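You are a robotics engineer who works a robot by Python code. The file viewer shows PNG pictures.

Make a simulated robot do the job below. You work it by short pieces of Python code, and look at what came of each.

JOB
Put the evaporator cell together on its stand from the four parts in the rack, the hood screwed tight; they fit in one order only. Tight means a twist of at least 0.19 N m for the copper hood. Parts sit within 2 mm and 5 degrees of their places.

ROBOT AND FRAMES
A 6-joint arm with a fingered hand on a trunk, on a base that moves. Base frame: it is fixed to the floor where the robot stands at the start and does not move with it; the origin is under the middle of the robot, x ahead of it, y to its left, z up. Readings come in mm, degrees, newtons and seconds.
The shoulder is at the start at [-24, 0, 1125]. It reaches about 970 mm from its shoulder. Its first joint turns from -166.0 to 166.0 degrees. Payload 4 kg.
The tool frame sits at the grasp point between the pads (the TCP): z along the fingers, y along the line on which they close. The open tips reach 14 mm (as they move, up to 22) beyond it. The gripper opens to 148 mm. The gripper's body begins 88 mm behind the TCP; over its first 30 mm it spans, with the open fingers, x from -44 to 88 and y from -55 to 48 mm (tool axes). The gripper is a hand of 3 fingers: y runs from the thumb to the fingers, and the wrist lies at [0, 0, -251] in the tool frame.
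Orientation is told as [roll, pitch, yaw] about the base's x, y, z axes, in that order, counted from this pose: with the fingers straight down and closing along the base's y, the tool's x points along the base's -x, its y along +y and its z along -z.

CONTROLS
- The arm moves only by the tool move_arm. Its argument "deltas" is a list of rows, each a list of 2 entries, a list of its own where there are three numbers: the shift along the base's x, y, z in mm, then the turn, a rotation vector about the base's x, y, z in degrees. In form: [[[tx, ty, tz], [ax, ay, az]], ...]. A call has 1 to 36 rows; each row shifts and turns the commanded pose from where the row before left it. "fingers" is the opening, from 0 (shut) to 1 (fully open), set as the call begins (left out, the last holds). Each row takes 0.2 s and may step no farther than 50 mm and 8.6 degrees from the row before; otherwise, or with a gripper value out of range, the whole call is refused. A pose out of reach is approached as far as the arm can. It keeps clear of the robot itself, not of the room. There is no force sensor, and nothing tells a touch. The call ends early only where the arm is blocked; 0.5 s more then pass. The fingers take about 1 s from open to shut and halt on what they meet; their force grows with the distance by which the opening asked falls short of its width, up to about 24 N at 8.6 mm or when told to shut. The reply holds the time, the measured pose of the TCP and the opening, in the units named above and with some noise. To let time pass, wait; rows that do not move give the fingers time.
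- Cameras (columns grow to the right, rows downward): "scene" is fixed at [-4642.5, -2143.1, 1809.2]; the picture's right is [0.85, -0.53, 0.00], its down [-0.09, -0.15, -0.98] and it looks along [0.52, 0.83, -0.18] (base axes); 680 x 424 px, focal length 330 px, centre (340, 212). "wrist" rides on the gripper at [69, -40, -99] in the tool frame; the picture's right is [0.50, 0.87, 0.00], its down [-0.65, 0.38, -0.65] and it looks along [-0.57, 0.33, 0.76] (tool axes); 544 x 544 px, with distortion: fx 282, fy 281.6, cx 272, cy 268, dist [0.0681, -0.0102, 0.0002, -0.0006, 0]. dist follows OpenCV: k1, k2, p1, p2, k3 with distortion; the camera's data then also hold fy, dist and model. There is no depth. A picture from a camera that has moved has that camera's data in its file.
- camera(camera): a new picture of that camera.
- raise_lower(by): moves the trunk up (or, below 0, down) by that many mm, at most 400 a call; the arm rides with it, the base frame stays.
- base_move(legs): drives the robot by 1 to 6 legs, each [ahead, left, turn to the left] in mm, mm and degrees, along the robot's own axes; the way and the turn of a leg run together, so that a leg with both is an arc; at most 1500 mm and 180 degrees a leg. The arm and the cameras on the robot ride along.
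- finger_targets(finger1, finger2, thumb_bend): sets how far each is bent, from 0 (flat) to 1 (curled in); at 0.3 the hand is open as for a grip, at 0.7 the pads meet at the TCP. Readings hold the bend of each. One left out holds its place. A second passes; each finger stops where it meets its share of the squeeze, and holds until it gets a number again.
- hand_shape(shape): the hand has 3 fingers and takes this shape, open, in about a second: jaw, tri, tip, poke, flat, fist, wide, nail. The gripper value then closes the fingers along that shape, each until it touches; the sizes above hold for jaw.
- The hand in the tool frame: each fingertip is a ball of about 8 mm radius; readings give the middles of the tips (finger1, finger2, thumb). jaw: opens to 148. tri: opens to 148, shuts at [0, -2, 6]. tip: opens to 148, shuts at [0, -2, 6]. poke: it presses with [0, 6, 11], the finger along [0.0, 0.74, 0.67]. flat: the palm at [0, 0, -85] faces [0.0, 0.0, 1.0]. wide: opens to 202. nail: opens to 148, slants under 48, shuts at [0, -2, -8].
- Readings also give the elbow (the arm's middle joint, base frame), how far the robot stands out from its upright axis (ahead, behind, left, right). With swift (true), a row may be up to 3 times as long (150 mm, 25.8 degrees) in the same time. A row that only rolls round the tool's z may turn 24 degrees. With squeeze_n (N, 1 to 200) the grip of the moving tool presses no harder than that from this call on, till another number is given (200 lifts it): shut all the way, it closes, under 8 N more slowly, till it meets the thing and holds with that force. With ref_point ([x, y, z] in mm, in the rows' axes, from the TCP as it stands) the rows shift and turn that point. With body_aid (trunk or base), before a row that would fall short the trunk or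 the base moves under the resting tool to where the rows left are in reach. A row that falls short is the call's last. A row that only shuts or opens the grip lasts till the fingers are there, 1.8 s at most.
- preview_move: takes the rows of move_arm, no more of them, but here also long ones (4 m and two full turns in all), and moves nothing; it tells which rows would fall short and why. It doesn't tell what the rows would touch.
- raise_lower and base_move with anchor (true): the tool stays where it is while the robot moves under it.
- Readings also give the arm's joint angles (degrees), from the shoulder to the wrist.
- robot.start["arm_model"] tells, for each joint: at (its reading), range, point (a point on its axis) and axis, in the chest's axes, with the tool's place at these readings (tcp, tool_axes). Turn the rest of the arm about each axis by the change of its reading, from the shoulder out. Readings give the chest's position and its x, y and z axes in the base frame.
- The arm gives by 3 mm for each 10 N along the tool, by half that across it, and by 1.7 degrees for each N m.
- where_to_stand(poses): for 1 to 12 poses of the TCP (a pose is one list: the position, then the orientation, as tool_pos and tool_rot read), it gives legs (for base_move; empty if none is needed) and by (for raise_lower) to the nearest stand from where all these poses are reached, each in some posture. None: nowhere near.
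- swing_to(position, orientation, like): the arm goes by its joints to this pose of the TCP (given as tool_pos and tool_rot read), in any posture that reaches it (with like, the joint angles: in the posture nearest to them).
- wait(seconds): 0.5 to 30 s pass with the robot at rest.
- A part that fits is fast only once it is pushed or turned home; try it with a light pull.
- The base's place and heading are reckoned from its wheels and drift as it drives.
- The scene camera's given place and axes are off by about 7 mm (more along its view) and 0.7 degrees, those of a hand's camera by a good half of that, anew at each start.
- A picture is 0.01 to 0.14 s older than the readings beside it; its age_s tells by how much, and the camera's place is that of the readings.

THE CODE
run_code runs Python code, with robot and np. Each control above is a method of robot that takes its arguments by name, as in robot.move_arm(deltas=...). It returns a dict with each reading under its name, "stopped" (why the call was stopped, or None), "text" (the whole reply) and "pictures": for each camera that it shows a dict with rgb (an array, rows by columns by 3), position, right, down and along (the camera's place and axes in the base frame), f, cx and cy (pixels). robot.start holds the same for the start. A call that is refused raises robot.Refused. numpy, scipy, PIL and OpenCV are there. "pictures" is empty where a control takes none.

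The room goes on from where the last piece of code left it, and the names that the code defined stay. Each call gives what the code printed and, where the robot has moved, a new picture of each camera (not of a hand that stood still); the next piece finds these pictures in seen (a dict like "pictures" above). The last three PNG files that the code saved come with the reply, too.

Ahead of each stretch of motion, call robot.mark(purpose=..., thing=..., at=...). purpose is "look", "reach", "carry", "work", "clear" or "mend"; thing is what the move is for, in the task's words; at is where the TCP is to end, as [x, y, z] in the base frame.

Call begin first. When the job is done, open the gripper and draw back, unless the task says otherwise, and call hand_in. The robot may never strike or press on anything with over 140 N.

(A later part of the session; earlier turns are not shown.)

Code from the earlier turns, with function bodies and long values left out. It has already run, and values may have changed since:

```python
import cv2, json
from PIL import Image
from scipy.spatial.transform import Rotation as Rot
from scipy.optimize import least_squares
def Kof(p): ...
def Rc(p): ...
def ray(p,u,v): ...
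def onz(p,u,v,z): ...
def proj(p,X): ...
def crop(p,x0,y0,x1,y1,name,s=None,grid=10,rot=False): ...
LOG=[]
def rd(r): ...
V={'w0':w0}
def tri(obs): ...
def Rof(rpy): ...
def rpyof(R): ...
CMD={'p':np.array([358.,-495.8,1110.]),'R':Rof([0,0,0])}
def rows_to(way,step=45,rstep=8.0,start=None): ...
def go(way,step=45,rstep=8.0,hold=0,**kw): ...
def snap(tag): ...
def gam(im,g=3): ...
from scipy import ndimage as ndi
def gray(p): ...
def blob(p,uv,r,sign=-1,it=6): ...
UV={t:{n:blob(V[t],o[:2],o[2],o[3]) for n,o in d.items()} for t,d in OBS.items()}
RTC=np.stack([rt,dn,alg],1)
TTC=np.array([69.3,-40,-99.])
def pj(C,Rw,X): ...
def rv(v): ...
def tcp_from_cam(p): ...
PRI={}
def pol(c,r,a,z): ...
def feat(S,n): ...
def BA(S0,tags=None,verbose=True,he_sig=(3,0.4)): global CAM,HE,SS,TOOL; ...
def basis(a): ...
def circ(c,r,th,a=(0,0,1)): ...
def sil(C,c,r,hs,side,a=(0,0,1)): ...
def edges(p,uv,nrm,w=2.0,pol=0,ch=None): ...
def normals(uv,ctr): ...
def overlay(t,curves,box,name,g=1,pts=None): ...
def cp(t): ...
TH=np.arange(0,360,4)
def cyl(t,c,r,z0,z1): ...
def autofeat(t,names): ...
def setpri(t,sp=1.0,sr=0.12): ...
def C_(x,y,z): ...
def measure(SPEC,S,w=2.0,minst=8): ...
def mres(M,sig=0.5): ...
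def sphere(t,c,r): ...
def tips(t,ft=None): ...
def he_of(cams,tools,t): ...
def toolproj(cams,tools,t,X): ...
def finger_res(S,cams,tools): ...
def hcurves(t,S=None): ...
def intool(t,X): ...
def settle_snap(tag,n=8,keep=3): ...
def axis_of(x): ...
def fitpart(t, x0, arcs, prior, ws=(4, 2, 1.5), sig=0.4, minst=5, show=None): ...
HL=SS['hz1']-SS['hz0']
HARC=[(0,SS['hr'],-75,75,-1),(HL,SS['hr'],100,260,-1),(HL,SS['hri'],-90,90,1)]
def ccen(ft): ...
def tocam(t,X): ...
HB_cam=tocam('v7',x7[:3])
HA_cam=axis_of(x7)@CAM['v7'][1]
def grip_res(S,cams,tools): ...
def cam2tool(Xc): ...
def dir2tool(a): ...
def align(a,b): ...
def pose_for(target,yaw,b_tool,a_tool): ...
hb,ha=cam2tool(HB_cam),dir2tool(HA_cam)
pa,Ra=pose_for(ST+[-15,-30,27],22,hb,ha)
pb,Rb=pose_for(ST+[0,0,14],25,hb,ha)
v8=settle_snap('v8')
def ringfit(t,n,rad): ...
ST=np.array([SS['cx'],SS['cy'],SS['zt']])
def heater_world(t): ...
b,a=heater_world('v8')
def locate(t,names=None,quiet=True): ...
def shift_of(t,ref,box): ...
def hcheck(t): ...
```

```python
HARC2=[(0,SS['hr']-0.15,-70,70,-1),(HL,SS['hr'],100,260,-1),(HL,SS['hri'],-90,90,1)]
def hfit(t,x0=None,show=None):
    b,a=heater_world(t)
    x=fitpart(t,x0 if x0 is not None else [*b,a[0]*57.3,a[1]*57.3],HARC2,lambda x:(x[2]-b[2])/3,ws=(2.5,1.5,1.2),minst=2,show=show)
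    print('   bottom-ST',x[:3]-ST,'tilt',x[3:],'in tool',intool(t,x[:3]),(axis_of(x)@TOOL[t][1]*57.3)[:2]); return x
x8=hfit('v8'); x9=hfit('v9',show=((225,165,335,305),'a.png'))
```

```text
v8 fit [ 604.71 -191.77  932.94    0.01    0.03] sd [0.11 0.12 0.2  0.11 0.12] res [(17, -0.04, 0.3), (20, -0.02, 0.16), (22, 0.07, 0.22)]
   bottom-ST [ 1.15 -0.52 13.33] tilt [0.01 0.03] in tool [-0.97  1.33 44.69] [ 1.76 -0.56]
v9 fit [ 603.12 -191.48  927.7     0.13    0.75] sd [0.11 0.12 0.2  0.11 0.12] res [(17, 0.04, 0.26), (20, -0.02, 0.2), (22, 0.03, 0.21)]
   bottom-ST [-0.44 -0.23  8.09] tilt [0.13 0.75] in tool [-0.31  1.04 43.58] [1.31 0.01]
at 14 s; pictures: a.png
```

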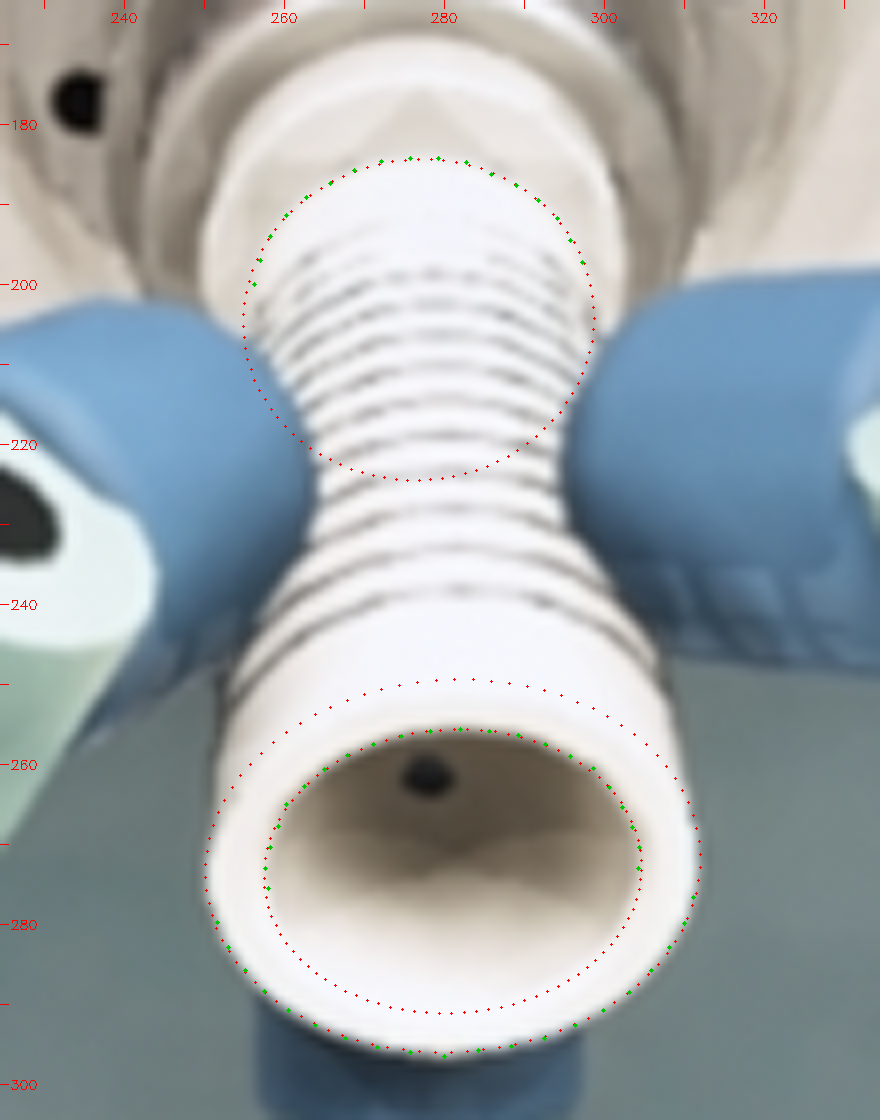

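```python
import io,contextlib
def quiet(f,*a,**k):
    with contextlib.redirect_stdout(io.StringIO()): return f(*a,**k)
def turned(deg,b_tool,shift=(0,0,0)):
    c=CMD['p']+CMD['R']@b_tool; Rz=rv([0,0,deg]); return c+Rz@(CMD['p']-c)+np.array(shift),Rz@CMD['R']
SW=[]
def sweep(n,deg,x,t):
    for i in range(n):
        bt=intool(t,x[:3]); off=x[:3]-ST
        r=quiet(go,[turned(deg,bt,(-0.6*off[0],-0.6*off[1],0))],rstep=5,hold=1)
        tn=f'sw{len(SW)}'; quiet(settle_snap,tn,6,2); quiet(locate,tn)
        g=TOOL[tn][0]+TOOL[tn][1]@bt; a=TOOL[tn][1]@TOOL[t][1].T@axis_of(x)
        x=quiet(hfit,tn,[*g,a[0]*57.3,a[1]*57.3]); t=tn; SW.append((tn,x))
        print(tn,'yaw',round(rpyof(CMD['R'])[2],1),'bottom-ST',x[:3]-ST,'tilt',x[3:],'tool-cmd',TOOL[t][0]-CMD['p'],'nfeat',len(UV[t]),'inhand',intool(t,x[:3]),r['stopped'])
        if x[2]-ST[2]<7.3 or np.hypot(*(x[:2]-ST[:2]))>1.5 or r['stopped']: break
    return x,t
x,t=sweep(6,-9,x9,'v9')
crop(gam(V[t]['rgb'],3),225,150,335,300,'a.png')
```

```text
sw0 yaw 16.0 bottom-ST [-0.08  0.21  8.14] tilt [0.21 0.2 ] tool-cmd [ 0.92 -0.44  0.73] nfeat 6 inhand [-0.4   1.35 43.44] None
sw1 yaw 7.0 bottom-ST [0.63 0.67 8.04] tilt [-0.42 -0.63] tool-cmd [ 1.08 -0.56  0.79] nfeat 6 inhand [-1.08  1.92 43.57] None
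numpy/_core/_methods.py:222: RuntimeWarning: Degrees of freedom <= 0 for slice
  ret = _var(a, axis=axis, dtype=dtype, out=out, ddof=ddof,
numpy/_core/_methods.py:180: RuntimeWarning: invalid value encountered in divide
  arrmean = um.true_divide(arrmean, div, out=arrmean,
numpy/_core/_methods.py:214: RuntimeWarning: invalid value encountered in scalar divide
  ret = ret.dtype.type(ret / rcount)
sw2 yaw -2.0 bottom-ST [0.08 0.71 8.05] tilt [-0.86 -0.92] tool-cmd [ 1.13 -0.61  0.62] nfeat 6 inhand [-0.63  2.37 43.4 ] None
sw3 yaw -11.0 bottom-ST [0.23 0.33 8.16] tilt [-0.92 -1.65] tool-cmd [ 0.87 -0.66  0.58] nfeat 7 inhand [-1.16  2.56 43.24] None
sw4 yaw -20.0 bottom-ST [ 2.93  0.96 11.28] tilt [-6.14 -4.34] tool-cmd [ 1.56 -1.24  0.29] nfeat 7 inhand [-2.48  4.71 39.77] None
at 19 s; pictures: scene, wrist, a.png
```

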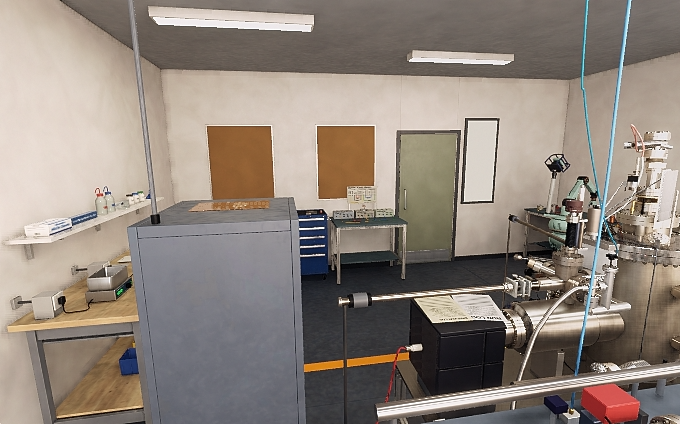

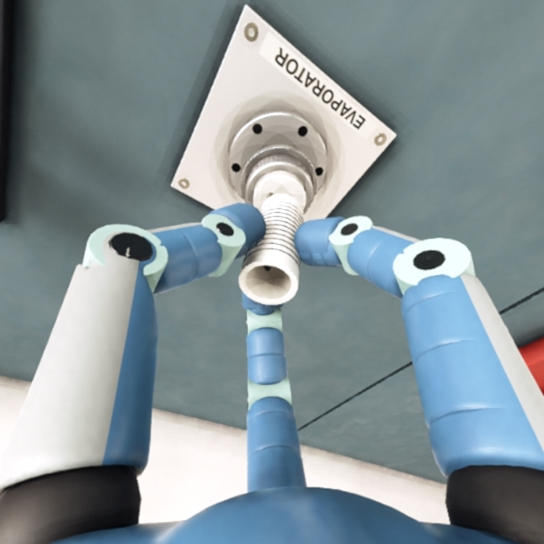

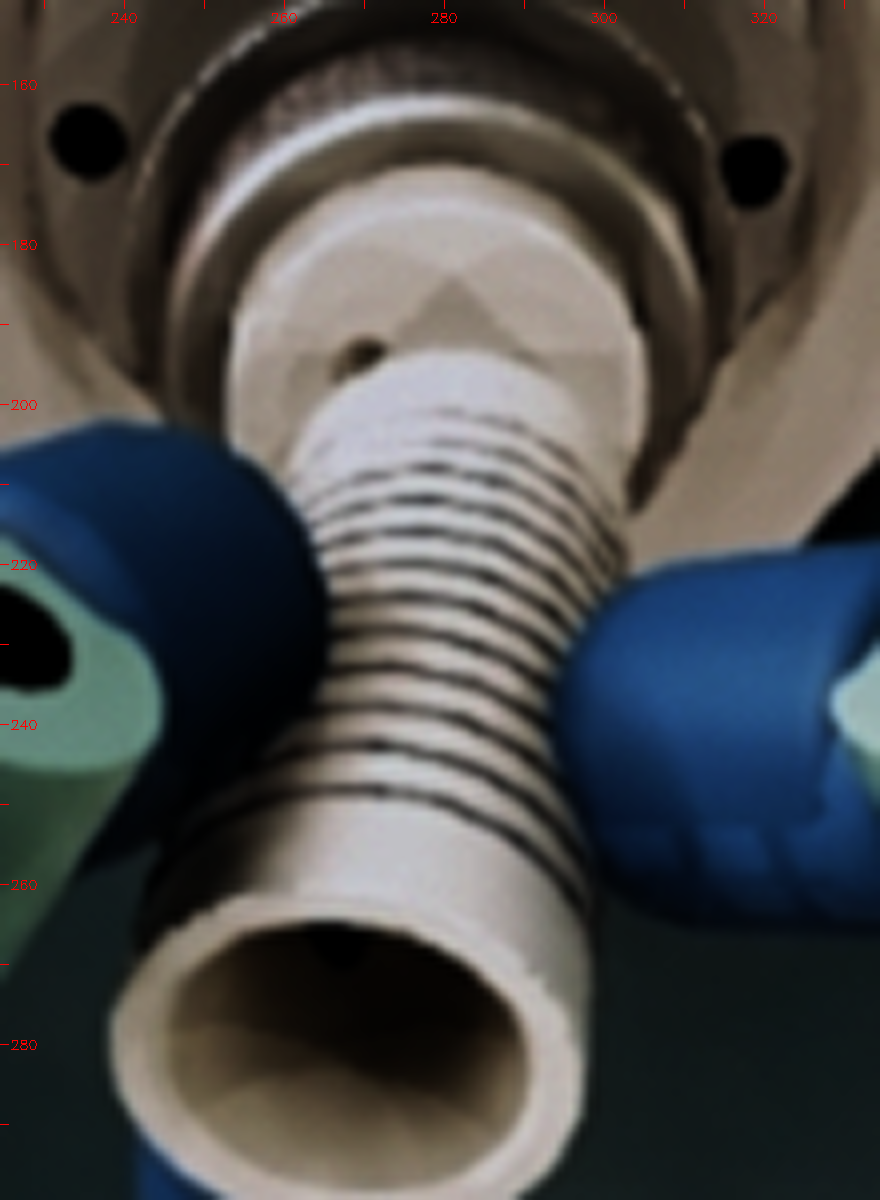

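```python
for r in LOG[-6:]: print(r['tool_pos'],r['grip_width'],r['bend'],r['fingertips'])
t='sw4'
a_=onz(cp(t),268,282,ST[2]+65); b_=onz(cp(t),281,214,ST[2]+7); print(a_-ST,b_-ST)
ax=(a_-b_)/np.linalg.norm(a_-b_)
x=fitpart(t,[*b_,ax[0]/ax[2]*57.3,ax[1]/ax[2]*57.3],HARC2,lambda x:(x[2]-b_[2])/5,ws=(4,2.5,1.5,1.2),minst=2,show=((225,165,335,315),'a.png'))
print(x[:3]-ST,x[3:],intool(t,x[:3]),(axis_of(x)@TOOL[t][1]*57.3))
Image.fromarray(np.hstack([cv2.resize(V[k]['rgb'][150:420,190:370],None,fx=3.5,fy=3.5,interpolation=cv2.INTER_CUBIC) for k in('sw3','sw4')])).save('b.png')
```

```text
[605.0, -190.2, 973.1] 20.9 [0.66, 0.65, 0.65] [[14.8, 7.5, 5.0], [-15.7, 9.6, 5.6], [0.2, -15.9, 4.7]]
[605.2, -190.1, 973.0] 20.9 [0.66, 0.65, 0.65] [[14.8, 7.5, 5.0], [-15.7, 9.6, 5.6], [0.2, -15.9, 4.7]]
[605.0, -190.4, 973.0] 20.8 [0.66, 0.65, 0.65] [[14.8, 7.5, 5.0], [-15.7, 9.6, 5.6], [0.2, -15.9, 4.7]]
[603.5, -191.4, 972.9] 20.9 [0.65, 0.65, 0.65] [[16.1, 6.6, 4.7], [-14.0, 10.3, 5.3], [0.2, -15.9, 4.7]]
[603.0, -191.6, 972.8] 20.8 [0.66, 0.65, 0.65] [[14.6, 6.5, 5.2], [-14.5, 10.6, 5.3], [0.2, -15.9, 4.7]]
[603.2, -191.8, 972.5] 20.8 [0.69, 0.63, 0.65] [[8.0, 10.8, 3.0], [-20.5, 4.1, 6.3], [0.2, -15.9, 4.7]]
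[ 5.41 -5.65 65.  ] [4.56 1.64 7.  ]
sw4 fit [ 606.98 -189.78  928.54    1.33   -7.34] sd [0.14 0.11 0.21 0.12 0.12] res [(16, 0.04, 0.26), (20, -0.02, 0.19), (22, 0.08, 0.27)]
[3.42 1.47 8.94] [ 1.33 -7.34] [-2.82  5.38 42.09] [ -2.19  -6.94 -56.84]
at 19 s; pictures: a.png, b.png
```

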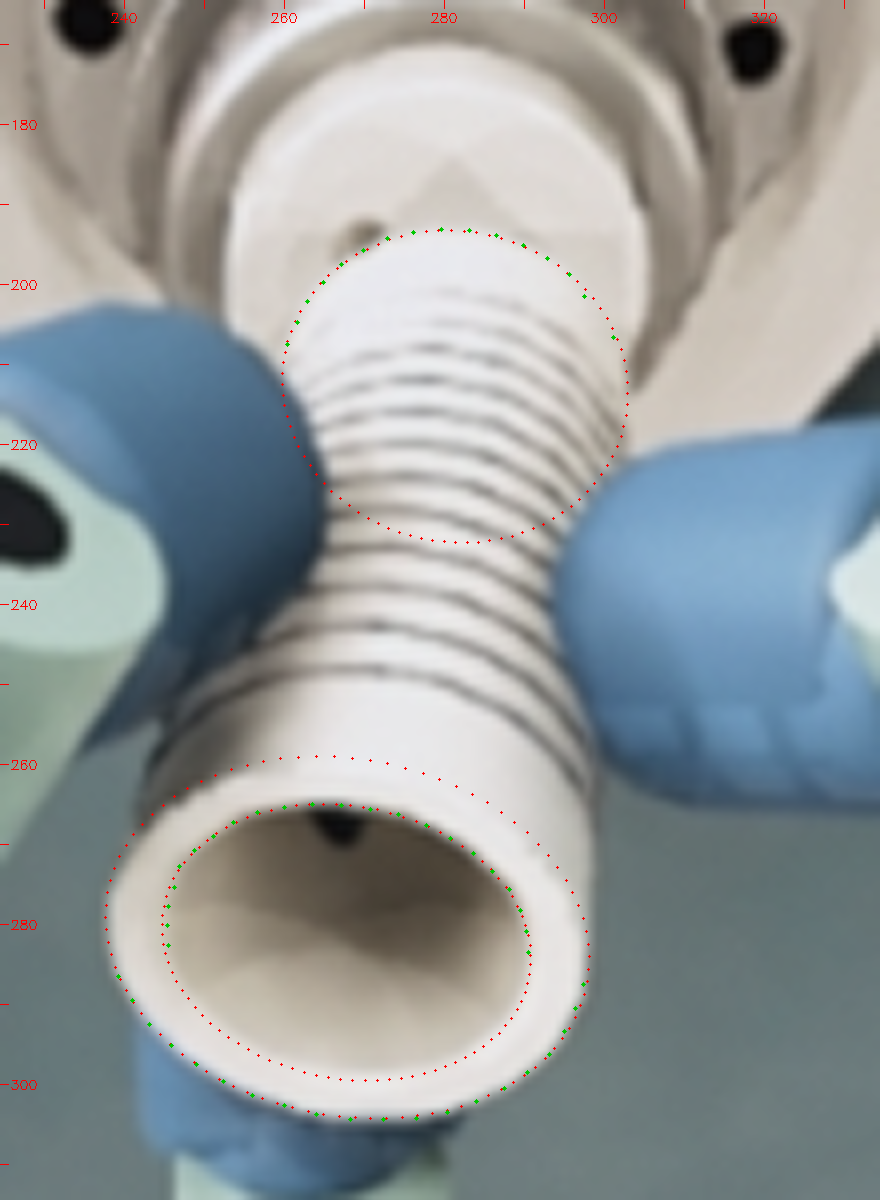

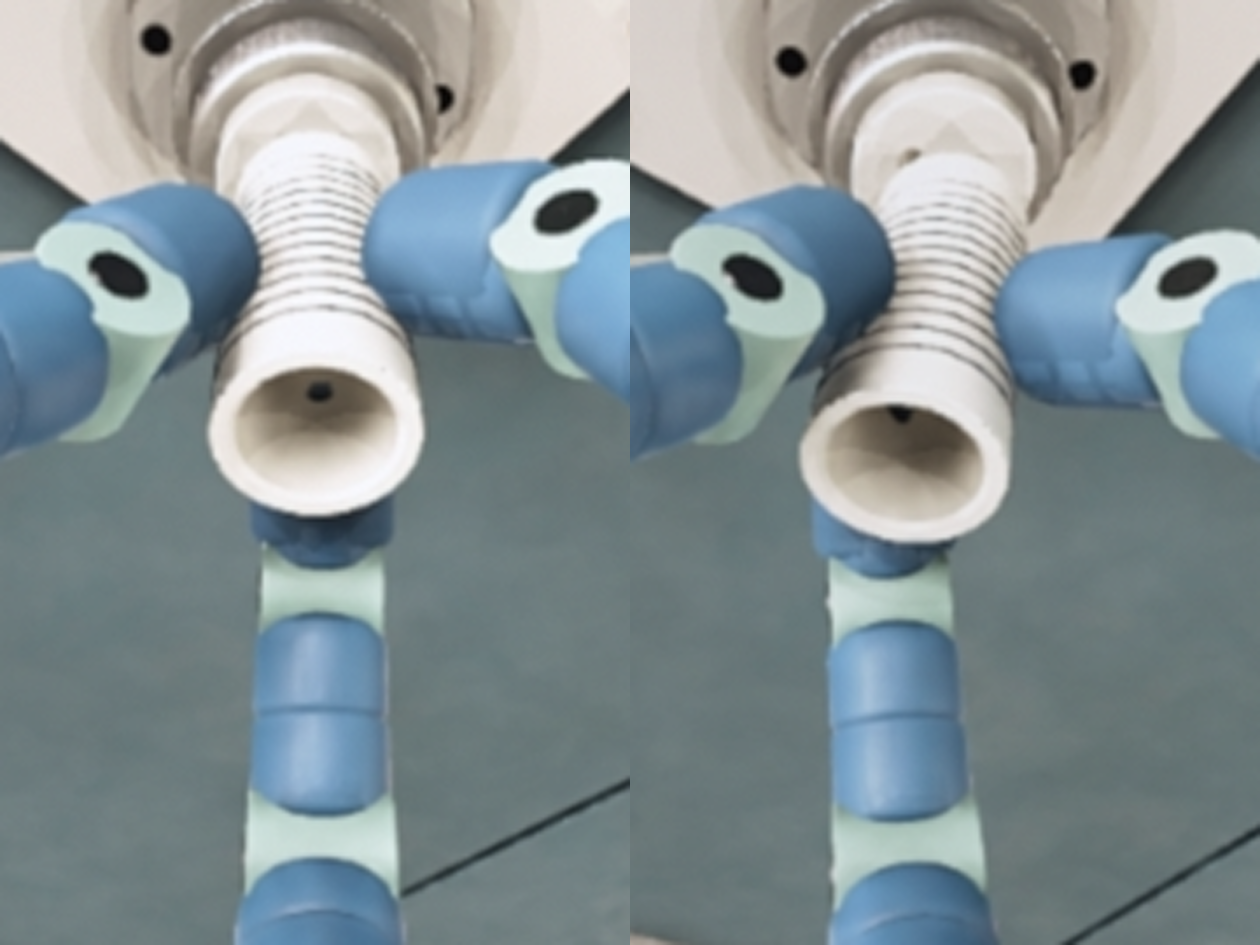

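```python
robot.mark(purpose='mend',thing='heater tilted in the grip',at=[round(v) for v in CMD['p']+[0,0,5]])
r=go([(CMD['p']+[0,0,5],None)],hold=3,fingers=0,squeeze_n=7)
settle_snap('v10'); locate('v10')
crop(gam(V['v10']['rgb'],2),215,150,345,315,'a.png')
```

```text
{'stopped': None, 'time': 20.1, 'tool_pos': [603.0, -193.2, 975.2], 'tool_rot': [-0.6, 1.7, -20.2], 'grip_width': 20.7, 'bend': [0.65, 0.64, 0.64], 'fingertips': [[14.8, 8.7, 5.5], [-15.6, 8.4, 5.7], [-0.3, -16.8, 4.9]], 'joint angles': [6.9, 27.2, 0.0, 93.8, 0.7, 53.2, -77.2], 'robot x, y, heading': [100.1, -129.4, -0.3]}
  cmd [ 602.15 -192.61  975.46] [ -0.5    1.77 -20.01] err [ 0.85 -0.59 -0.26]
  cam [ 528.2 -207.1 1076.7] tcp from cam [ 603.51 -192.87  975.27]
v10 used ['s1', 's2', 's3', 'h1', 'h2', 'h3', 'h6x'] rms 0.17 tool-cmd [ 0.77 -1.94 -1.5 ] rot [-0.16 -0.02 -0.2 ]
at 20 s; pictures: scene, wrist, a.png
```

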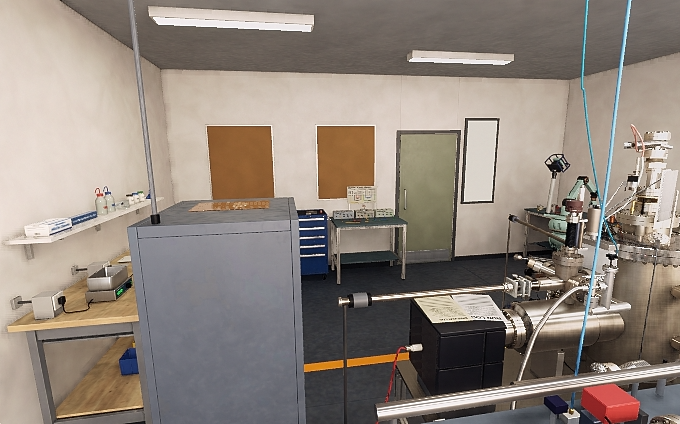

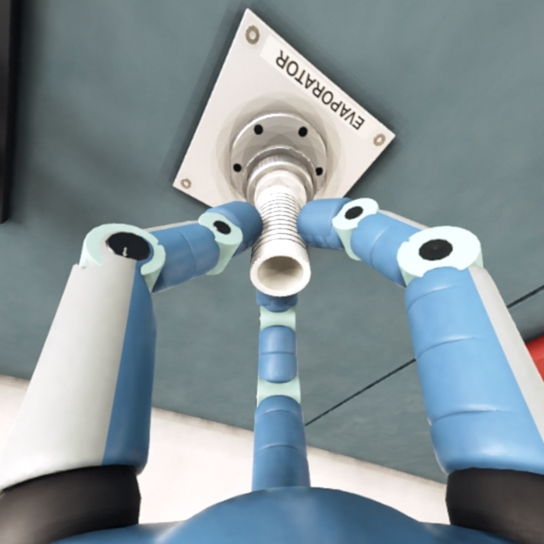

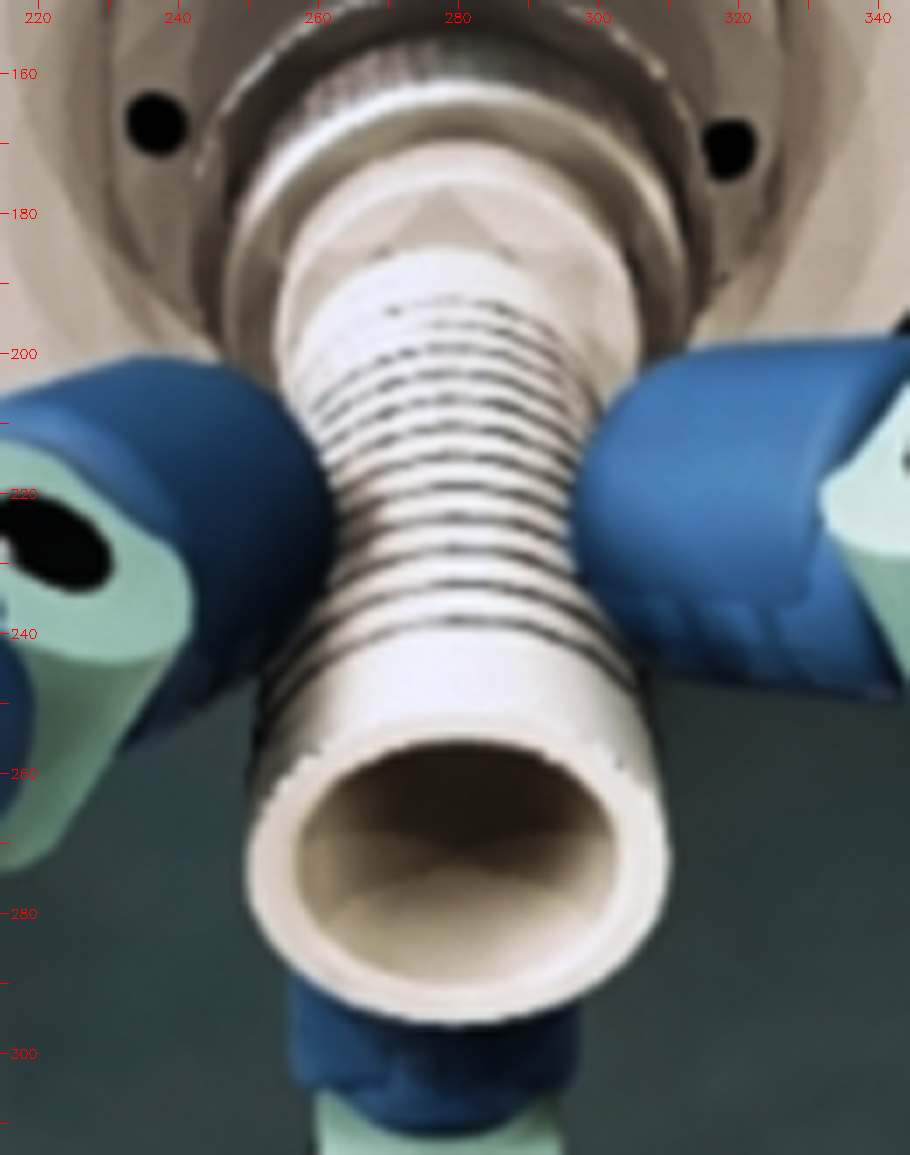

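```python
x=hfit('v10'); t='v10'
def repose(t,x,target,dyaw=0,gain=1.0,bias=None):
    # new commanded pose that puts the held part's base at target with its axis upright
    bt=intool(t,x[:3]); at=axis_of(x)@TOOL[t][1]
    Rn=rv([0,0,dyaw])@align(axis_of(x),[0,0,1])@TOOL[t][1]; pn=np.array(target)-Rn@bt
    dR=TOOL[t][1]@V[t]['cmd'][1].T; dp=TOOL[t][0]-V[t]['cmd'][0] if bias is None else np.array(bias)
    return pn-dp,dR.T@Rn
robot.mark(purpose='work',thing='heater into the socket',at=[603.5,-191.2,964])
r=go([repose(t,x,ST+[0,0,10.5],-48,bias=[0.9,-1.2,-1])],hold=2)
def hlook(tn,t,x,show=None):
    bt=intool(t,x[:3]); quiet(settle_snap,tn,6,2); locate(tn)
    g=TOOL[tn][0]+TOOL[tn][1]@bt; a=TOOL[tn][1]@TOOL[t][1].T@axis_of(x)
    return hfit(tn,[*g,a[0]*57.3,a[1]*57.3],show=show),tn
x,t=hlook('v11',t,x,show=((225,165,335,305),'a.png'))
```

```text
v10 fit [ 602.85 -193.28  929.75    0.43   -0.33] sd [0.13 0.11 0.2  0.12 0.12] res [(17, 0.04, 0.29), (20, -0.03, 0.15), (22, 0.06, 0.21)]
   bottom-ST [-0.71 -2.03 10.14] tilt [ 0.43 -0.33] in tool [-0.8   1.67 44.19] [ 1.18 -0.8 ]
{'stopped': None, 'time': 22.0, 'tool_pos': [602.8, -190.4, 975.8], 'tool_rot': [-0.6, 1.2, -68.0], 'grip_width': 19.7, 'bend': [0.65, 0.64, 0.65], 'fingertips': [[16.8, 8.4, 5.8], [-16.3, 9.8, 6.5], [0.1, -16.8, 5.8]], 'joint angles': [7.2, 26.8, 0.0, 94.6, 2.1, 52.2, -30.5], 'robot x, y, heading': [100.1, -129.4, -0.3]}
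  cmd [ 601.73 -190.54  975.32] [ -0.76   1.34 -68.02] err [1.07 0.14 0.48]
v11 used ['s1', 's2', 'h1', 'h2', 'h6x'] rms 0.18 tool-cmd [ 0.27 -3.04 -1.85] rot [-0.11 -0.13 -0.01]
v11 fit [ 603.44 -193.39  928.86   -1.2     0.85] sd [0.12 0.14 0.21 0.11 0.13] res [(14, -0.15, 0.41), (20, -0.02, 0.17), (22, 0.07, 0.23)]
   bottom-ST [-0.12 -2.14  9.25] tilt [-1.2   0.85] in tool [-1.28  1.95 44.57] [ 2.42 -1.47]
at 22 s; pictures: scene, wrist, a.png
```

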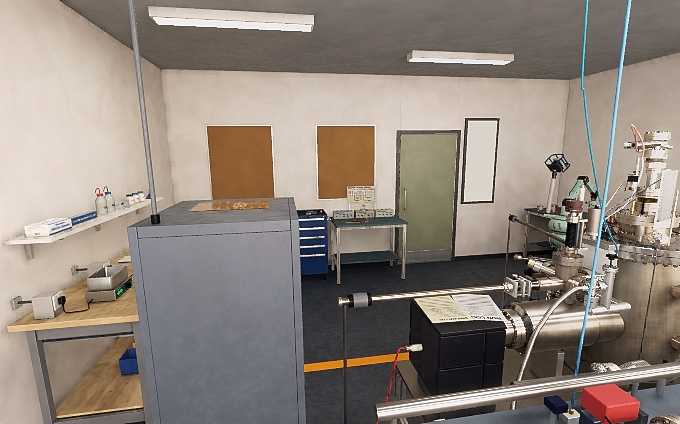

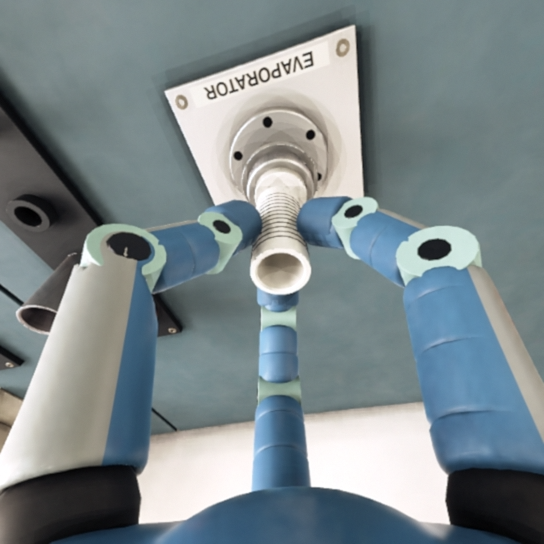

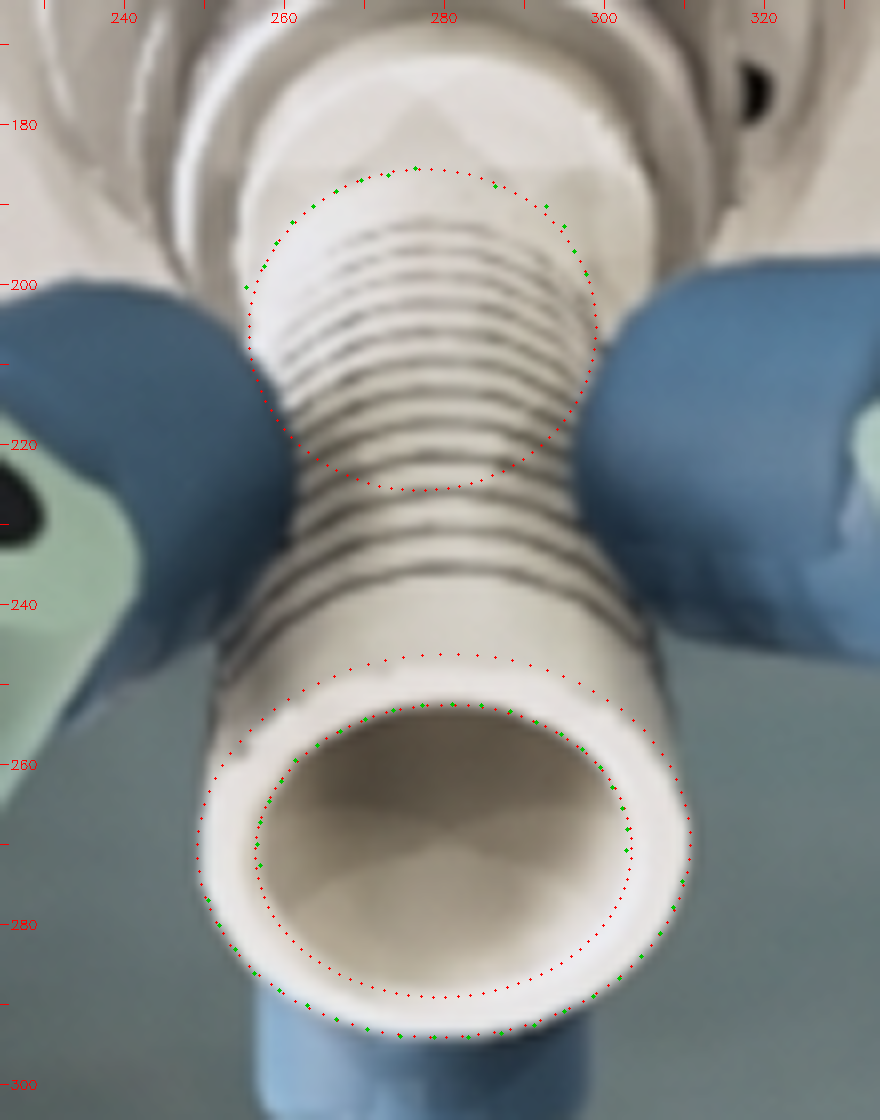

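```python
BT=['w0','v1','v2','v3','v4','v5','v6','v7','v8','v9','sw1','sw3','v10','v11']
s=BA(dict(SS),tags=BT)
print(grip_res(SS,CAM,TOOL),finger_res(SS,CAM,TOOL))
ST=np.array([SS['cx'],SS['cy'],SS['zt']])
for k in('v7','v8'):
    b,a=heater_world(k); C=CAM[k][0]; az=np.degrees(np.arctan2(C[1]-b[1],C[0]-b[0])); hs=np.arange(0,58,0.05)
    prof=np.mean([ndi.map_coordinates(gray(V[k]),pj(*CAM[k],np.array([circ(b+a*h,12.2,az+d,a)[0] for h in hs])).T[::-1],order=3) for d in range(-30,31,5)],0)
    from scipy.signal import find_peaks
    print(k,hs[find_peaks(-prof,prominence=4)[0]])
```

```text
cost 110.6107887792719 821
cx=604.36±0.54, cy=-189.75±0.50, phi=-22.50±0.14, sa=52.07±0.15, zs=857.66±1.96, rb=29.51±0.08, zf=870.16±1.94, d=6.04±0.09, zt=919.12±1.93, pphi=67.02±0.64, r1x=403.41±0.64, r1y=-354.69±0.65, r2x=424.86±0.57, r2y=-302.39±0.64, r3x=665.34±1.05, r3y=-463.00±0.62, zr=858.99±1.99, hx=518.62±0.66, hy=-371.09±0.53, hr=12.32±0.10, hri=9.43±0.08, hz0=868.26±2.02, hz1=926.31±1.97, kx=458.08±0.58, ky=-346.14±0.57, kR=17.25±0.07, kz0=858.18±2.00, kr=8.03±0.14, kz1=903.09±1.98, gx=574.51±0.88, gy=-396.30±0.52, gR=18.29±0.24, gr=15.36±0.16, gz1=924.06±2.00, ox=637.01±1.18, oy=-413.67±0.55, oR=24.24±0.22, oz1=943.29±2.01, orr=7.36±0.15, wr=15.67±0.11
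HE [-5.37 -0.7   1.84 -0.26  0.48 -0.15] [0.53 0.44 1.89 0.08 0.09 0.11]
w0 [ 258.15 -366.82 1112.87] [-0.25  0.18 -0.04] dev [-0.05 -0.12  3.27 -0.25  0.13 -0.04]
v1 [ 357.54 -495.57 1110.72] [-0.03 -0.05  0.05] dev [-0.06  0.03  0.32 -0.03 -0.05  0.05]
v2 [ 444.66 -370.49  985.52] [-0.15  0.2   0.01] dev [-0.15 -0.03  0.5  -0.04  0.08 -0.03]
v3 [ 604.29 -201.01  960.28] [ 0.16  0.24 40.08] dev [ 0.81  0.25  0.16 -0.01  0.23  0.  ]
v4 [ 515.68 -371.27  962.18] [ 0.16 -0.16  7.52] dev [ 0.67  0.56  0.45  0.03 -0.03  0.01]
v5 [ 515.23 -371.95  914.61] [ 0.08 -0.04  7.6 ] dev [-0.27 -0.49  0.05  0.    0.04  0.  ]
v6 [ 515.71 -373.19  914.46] [ 0.06 -0.17  7.6 ] dev [-0.32  0.41  0.18  0.01 -0.1  -0.01]
v7 [ 515.76 -374.88  990.11] [ 0.07 -0.13  7.57] dev [-0.38 -0.05 -0.2   0.01  0.01  0.03]
v8 [ 605.62 -191.61  978.26] [-0.59  1.78 24.86] dev [ 0.2   1.17 -0.05  0.03 -0.   -0.  ]
v9 [ 604.46 -190.8   971.85] [-0.62  1.74 24.89] dev [ 0.09 -0.01 -0.02  0.01 -0.01  0.02]
sw1 [ 604.68 -191.13  971.86] [-0.46  1.82  7.17] dev [-0.43 -0.39  0.03 -0.02  0.01  0.05]
sw3 [ 603.4  -191.9   971.62] [ -0.42   1.73 -10.99] dev [ 0.14 -0.7  -0.39 -0.   -0.01 -0.09]
v10 [ 602.77 -193.2   974.61] [ -0.62   1.71 -20.15] dev [-0.4  -0.01 -0.67  0.    0.01 -0.07]
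v11 [ 602.09 -191.5   974.13] [ -0.68   1.22 -67.99] dev [ 0.19 -0.66 -0.69 -0.03 -0.01  0.01]
[-0.31  0.11  0.31  0.38] [ 0.42 -0.13 -0.52]
v7 [ 9.1  13.   16.8  20.6  24.35 28.1  31.85 35.55 39.3  43.05 46.7  50.5 ]
v8 [ 9.25 13.15 16.8  20.5  24.3  28.   31.8  35.5  39.25 43.   46.75 50.5 ]
at 22 s; pictures: none, as the robot has not moved
```

```python
_edges=edges
def edges(p,uv,nrm,w=2.0,pol=0,ch=None):
    if pol!=2: return _edges(p,uv,nrm,w,pol)
    g=gray(p); w=min(w,1.3); ts=np.arange(-w-1.5,w+1.51,0.1); out=[];st=[]
    for q,n in zip(uv,nrm):
        tg=np.array([-n[1],n[0]])
        pr=np.mean([ndi.map_coordinates(g,(q+k*tg+ts[:,None]*n).T[::-1],order=3,prefilter=False,mode='nearest') for k in(-1,0,1)],0)
        c=(pr[:-24]+pr[24:])/2-pr[12:-12]; tt=ts[12:-12]; i=np.argmax(np.where(np.abs(tt)<=w,c,-99))
        out.append(q+tt[i]*n); st.append(c[i] if abs(tt[i])<w-0.05 else 0)
    return np.array(out),np.array(st)
def setH():
    global HL,HARC2,RINGS
    HL=SS['hz1']-SS['hz0']
    HARC2=[(HL,SS['hr'],100,260,-1),(HL,SS['hri'],-90,90,1)]
    RINGS=[(9.25+3.75*k,12.2,-a,a,2) for k,a in [(0,50),(1,55),(2,50),(4,35),(7,25),(10,60),(11,65)]]
setH()
def hfit(t,x0=None,show=None,bottom=True):
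    b,a=heater_world(t); x0=x0 if x0 is not None else [*b,a[0]*57.3,a[1]*57.3]
    x=quiet(fitpart,t,x0,HARC2+[(0,SS['hr']-0.15,-70,70,-1),RINGS[-1][:4]+(2,)],lambda x:np.r_[(x[2]-x0[2])/3,(x[3:]-np.array(x0[3:]))/3],ws=(3,1.5),minst=2)
    x=fitpart(t,x,HARC2+RINGS,lambda x:(x[2]-x0[2])/3,ws=(1.3,1.0),minst=2,show=show)
    print('   bottom-ST',x[:3]-ST,'tilt',x[3:],'in tool',intool(t,x[:3]),(axis_of(x)@TOOL[t][1]*57.3)[:2]); return x
for k in('v7','v8','v9','v10'): quiet(hfit,k); hfit(k)
x=hfit('v11',show=((225,165,335,305),'a.png')); t='v11'
```

```text
v7 fit [ 516.84 -372.79  945.3    -1.75   -1.12] sd [0.11 0.11 0.19 0.12 0.12] res [(19, 0.04, 0.28), (22, 0.13, 0.26), (8, -0.1, 0.1), (7, -0.01, 0.13), (10, 0.0, 0.08), (8, 0.1, 0.09), (6, 0.07, 0.15), (15, -0.19, 0.37), (16, -0.08, 0.33)]
   bottom-ST [ -87.52 -183.04   26.18] tilt [-1.75 -1.12] in tool [-1.24  1.87 44.81] [ 1.74 -0.81]
v8 fit [ 605.01 -190.46  933.21    0.22   -0.12] sd [0.11 0.1  0.18 0.12 0.11] res [(20, 0.02, 0.21), (22, 0.12, 0.22), (8, -0.1, 0.1), (9, -0.09, 0.29), (11, 0.02, 0.09), (8, 0.11, 0.1), (6, 0.05, 0.11), (15, -0.19, 0.38), (16, -0.1, 0.38)]
   bottom-ST [ 0.65 -0.71 14.08] tilt [ 0.22 -0.12] in tool [-1.32  1.77 45.02] [ 1.63 -0.79]
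v9 fit [ 603.53 -190.14  927.89    0.24    0.61] sd [0.11 0.1  0.18 0.12 0.11] res [(20, 0.02, 0.24), (22, 0.07, 0.23), (9, -0.07, 0.12), (9, -0.14, 0.37), (11, -0.01, 0.07), (8, 0.09, 0.1), (6, 0.11, 0.11), (15, -0.14, 0.38), (16, -0.11, 0.34)]
   bottom-ST [-0.82 -0.39  8.77] tilt [0.24 0.61] in tool [-0.77  1.46 43.95] [ 1.26 -0.17]
v10 fit [ 603.08 -191.43  930.15    0.48   -0.78] sd [0.09 0.13 0.18 0.11 0.15] res [(20, 0.04, 0.23), (21, 0.1, 0.22), (8, -0.04, 0.09), (7, 0.04, 0.07), (10, -0.07, 0.08), (8, 0.05, 0.11), (6, 0.15, 0.16), (15, -0.05, 0.28), (16, -0.14, 0.33)]
   bottom-ST [-1.28 -1.68 11.03] tilt [ 0.48 -0.78] in tool [-1.    2.25 44.43] [ 0.99 -1.18]
v11 fit [ 604.06 -191.35  929.33   -1.44    0.64] sd [0.11 0.11 0.18 0.11 0.13] res [(20, 0.04, 0.24), (21, 0.15, 0.21), (9, -0.02, 0.08), (11, -0.0, 0.11), (10, -0.02, 0.13), (8, 0.08, 0.06), (6, -0.01, 0.13), (15, -0.1, 0.25), (16, -0.18, 0.37)]
   bottom-ST [-0.3 -1.6 10.2] tilt [-1.44  0.64] in tool [-1.55  2.41 44.76] [ 2.35 -1.77]
at 22 s; pictures: a.png
```

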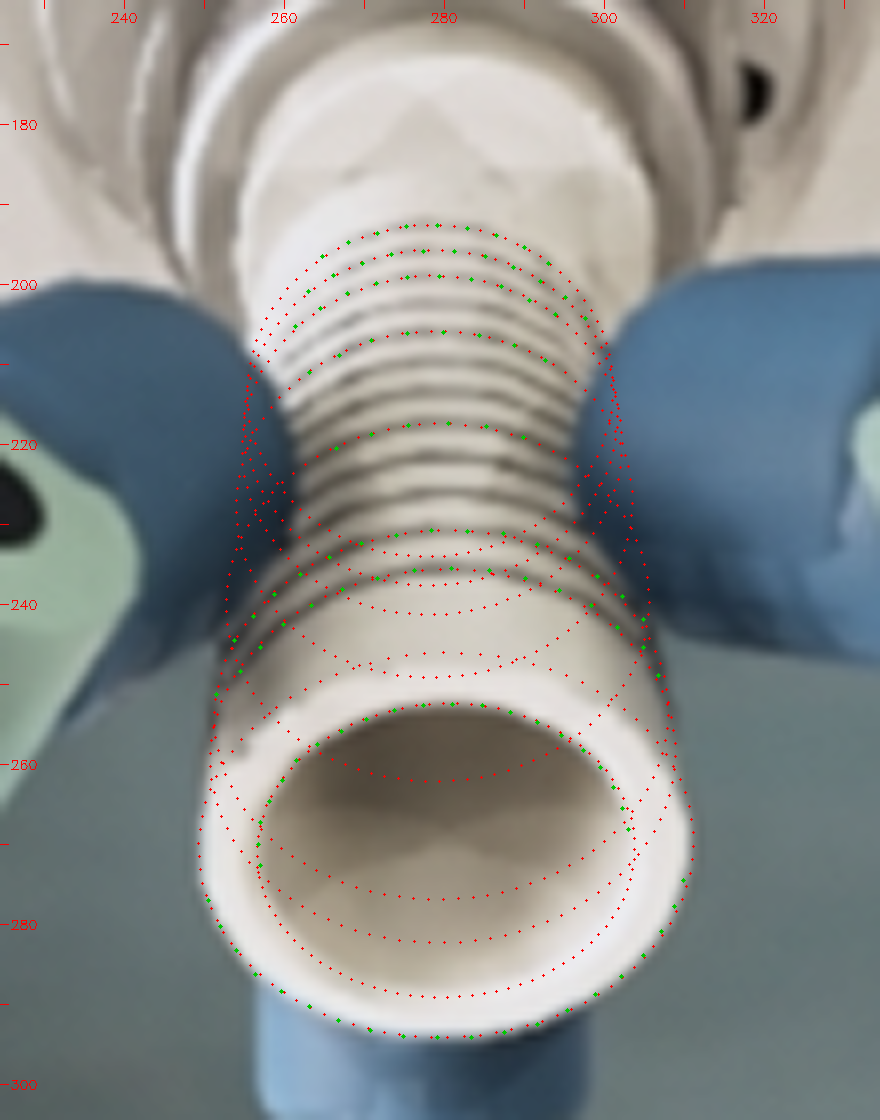

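```python
pa=repose(t,x,ST+[0,0,10.0],-2); pb=repose(t,x,ST+[0,0,7.0],-4)
r=go([pa,(pb[0],pb[1],1.6)],hold=2)
x,t=hlook('v12',t,x,show=((225,165,335,305),'a.png'))
```

```text
{'stopped': None, 'time': 23.1, 'tool_pos': [602.7, -189.8, 974.5], 'tool_rot': [-1.7, 2.4, -71.7], 'grip_width': 19.4, 'bend': [0.65, 0.64, 0.65], 'fingertips': [[14.9, 8.9, 6.0], [-15.5, 9.0, 6.6], [0.1, -16.8, 5.8]], 'joint angles': [7.4, 28.0, 0.0, 92.8, 3.1, 54.3, -27.6], 'robot x, y, heading': [100.1, -129.4, -0.3]}
  cmd [ 603.1  -189.39  972.15] [ -1.86   2.46 -72.05] err [-0.4  -0.41  2.35]
v12 used ['s1', 's2', 'h1', 'h2', 'h5', 'h6x'] rms 0.34 tool-cmd [ 0.41 -0.61  0.16] rot [ 0.04 -0.12  0.15]
v12 fit [ 603.97 -189.69  927.78    0.45   -0.08] sd [0.11 0.11 0.18 0.12 0.13] res [(20, 0.02, 0.25), (21, 0.13, 0.25), (9, -0.02, 0.13), (11, -0.02, 0.19), (11, -0.1, 0.25), (8, 0.12, 0.09), (6, 0.04, 0.1), (15, -0.1, 0.25), (15, -0.11, 0.34)]
   bottom-ST [-0.39  0.06  8.66] tilt [ 0.45 -0.08] in tool [-1.77  1.88 44.45] [ 2.26 -1.34]
at 23 s; pictures: scene, wrist, a.png
```

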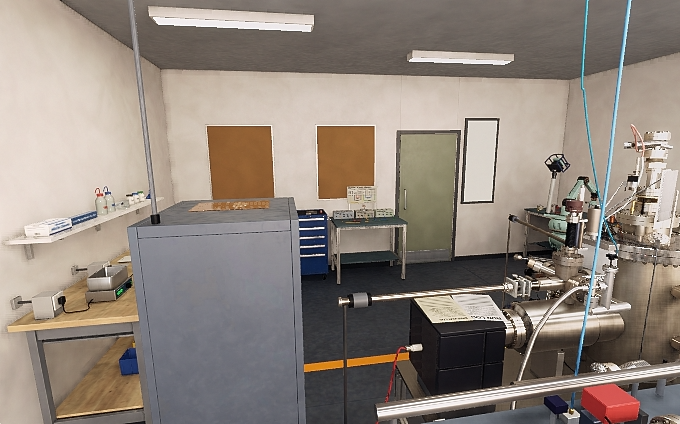

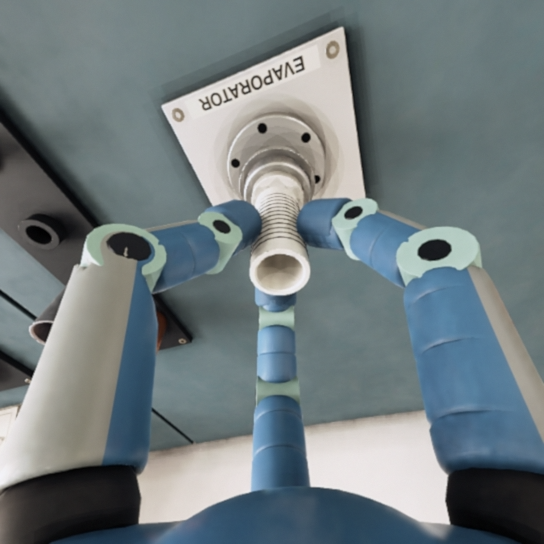

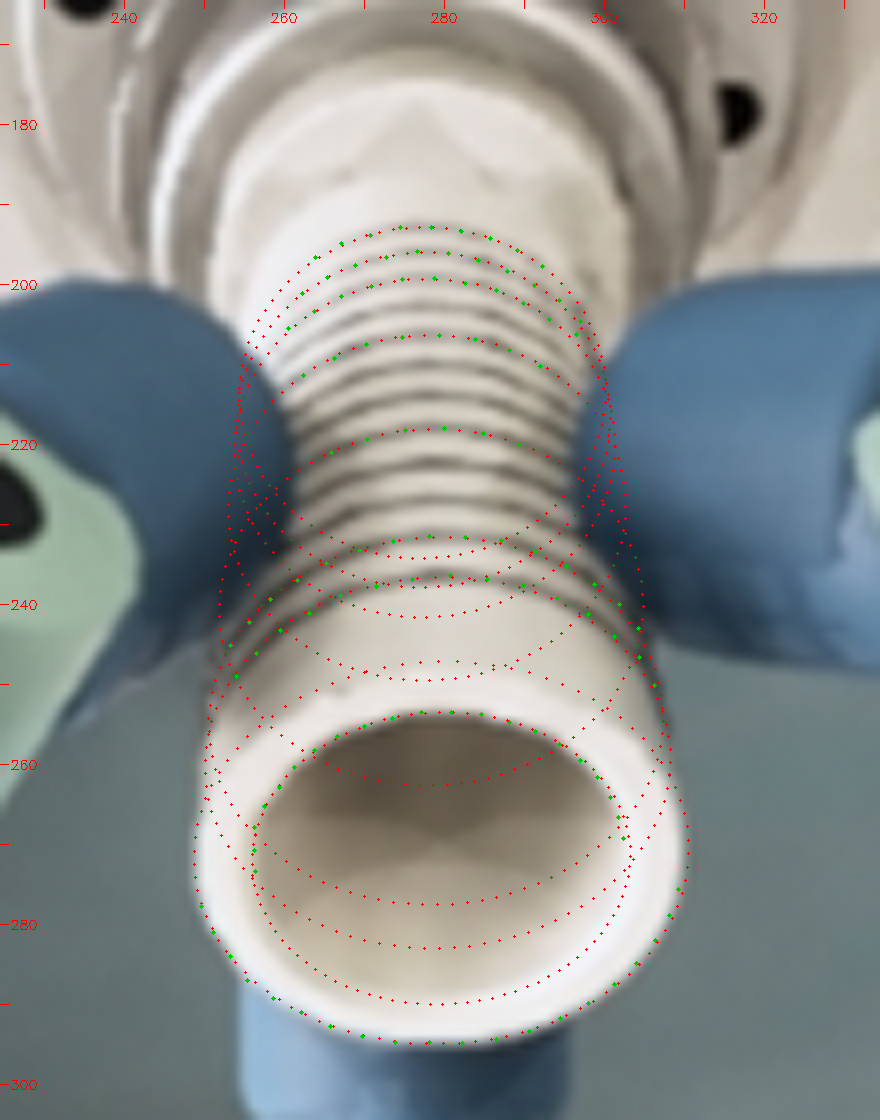

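```python
_locate=locate
def locate(t,names=None,lim=88):
    if names is None:
        C=CAM[t][0]; az=np.arctan2(C[1]-ST[1],C[0]-ST[0]); names=['s1','s2','s3','s4']
        for n in['h1','h2','h3','h4','h5','h6x']:
            X=feat(SS,n); d=np.degrees(np.arctan2(X[1]-ST[1],X[0]-ST[0])-az)
            if abs((d+180)%360-180)<lim: names.append(n)
    _locate(t,names)
locate('v12'); x=quiet(hfit,'v12',x); print(x[:3]-ST,x[3:])
def sweep(n,deg,x,t,dz0=0):
    for i in range(n):
        bt=intool(t,x[:3]); off=x[:3]-axis_of(x)*8.7-ST
        r=quiet(go,[turned(deg,bt,(-0.6*off[0],-0.6*off[1],dz0 if i==0 else 0))],rstep=4,hold=1)
        x,t=quiet(hlook,f'sw{len(SW)}',t,x); SW.append((t,x))
        print(t,'yaw',round(rpyof(CMD['R'])[2],1),'bottom-ST',x[:3]-ST,'tilt',x[3:],'tool-cmd',TOOL[t][0]-CMD['p'],'nfeat',len(UV[t]),'inhand',intool(t,x[:3]),r['fingertips'],r['stopped'])
        if x[2]-ST[2]<8.0 or np.hypot(*(x[:2]-ST[:2]))>1.3 or np.hypot(*x[3:])>2 or r['stopped']: break
    return x,t
x,t=sweep(5,-7,x,t,-0.7)
crop(gam(V[t]['rgb'],3),225,150,335,300,'a.png')
```

```text
v12 used ['s1', 's2', 'h1', 'h2', 'h6x'] rms 0.14 tool-cmd [ 0.46 -0.49  0.2 ] rot [ 0.04 -0.1   0.26]
[-0.34  0.18  8.7 ] [ 0.46 -0.08]
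sw5 yaw -79.1 bottom-ST [ 0.68 -0.15  7.83] tilt [-0.92  0.27] tool-cmd [ 0.14 -0.66 -0.17] nfeat 6 inhand [-1.98  2.92 44.22] [[14.9, 8.9, 6.0], [-16.2, 8.4, 5.1], [0.1, -16.8, 5.8]] None
at 24 s; pictures: scene, wrist, a.png
```

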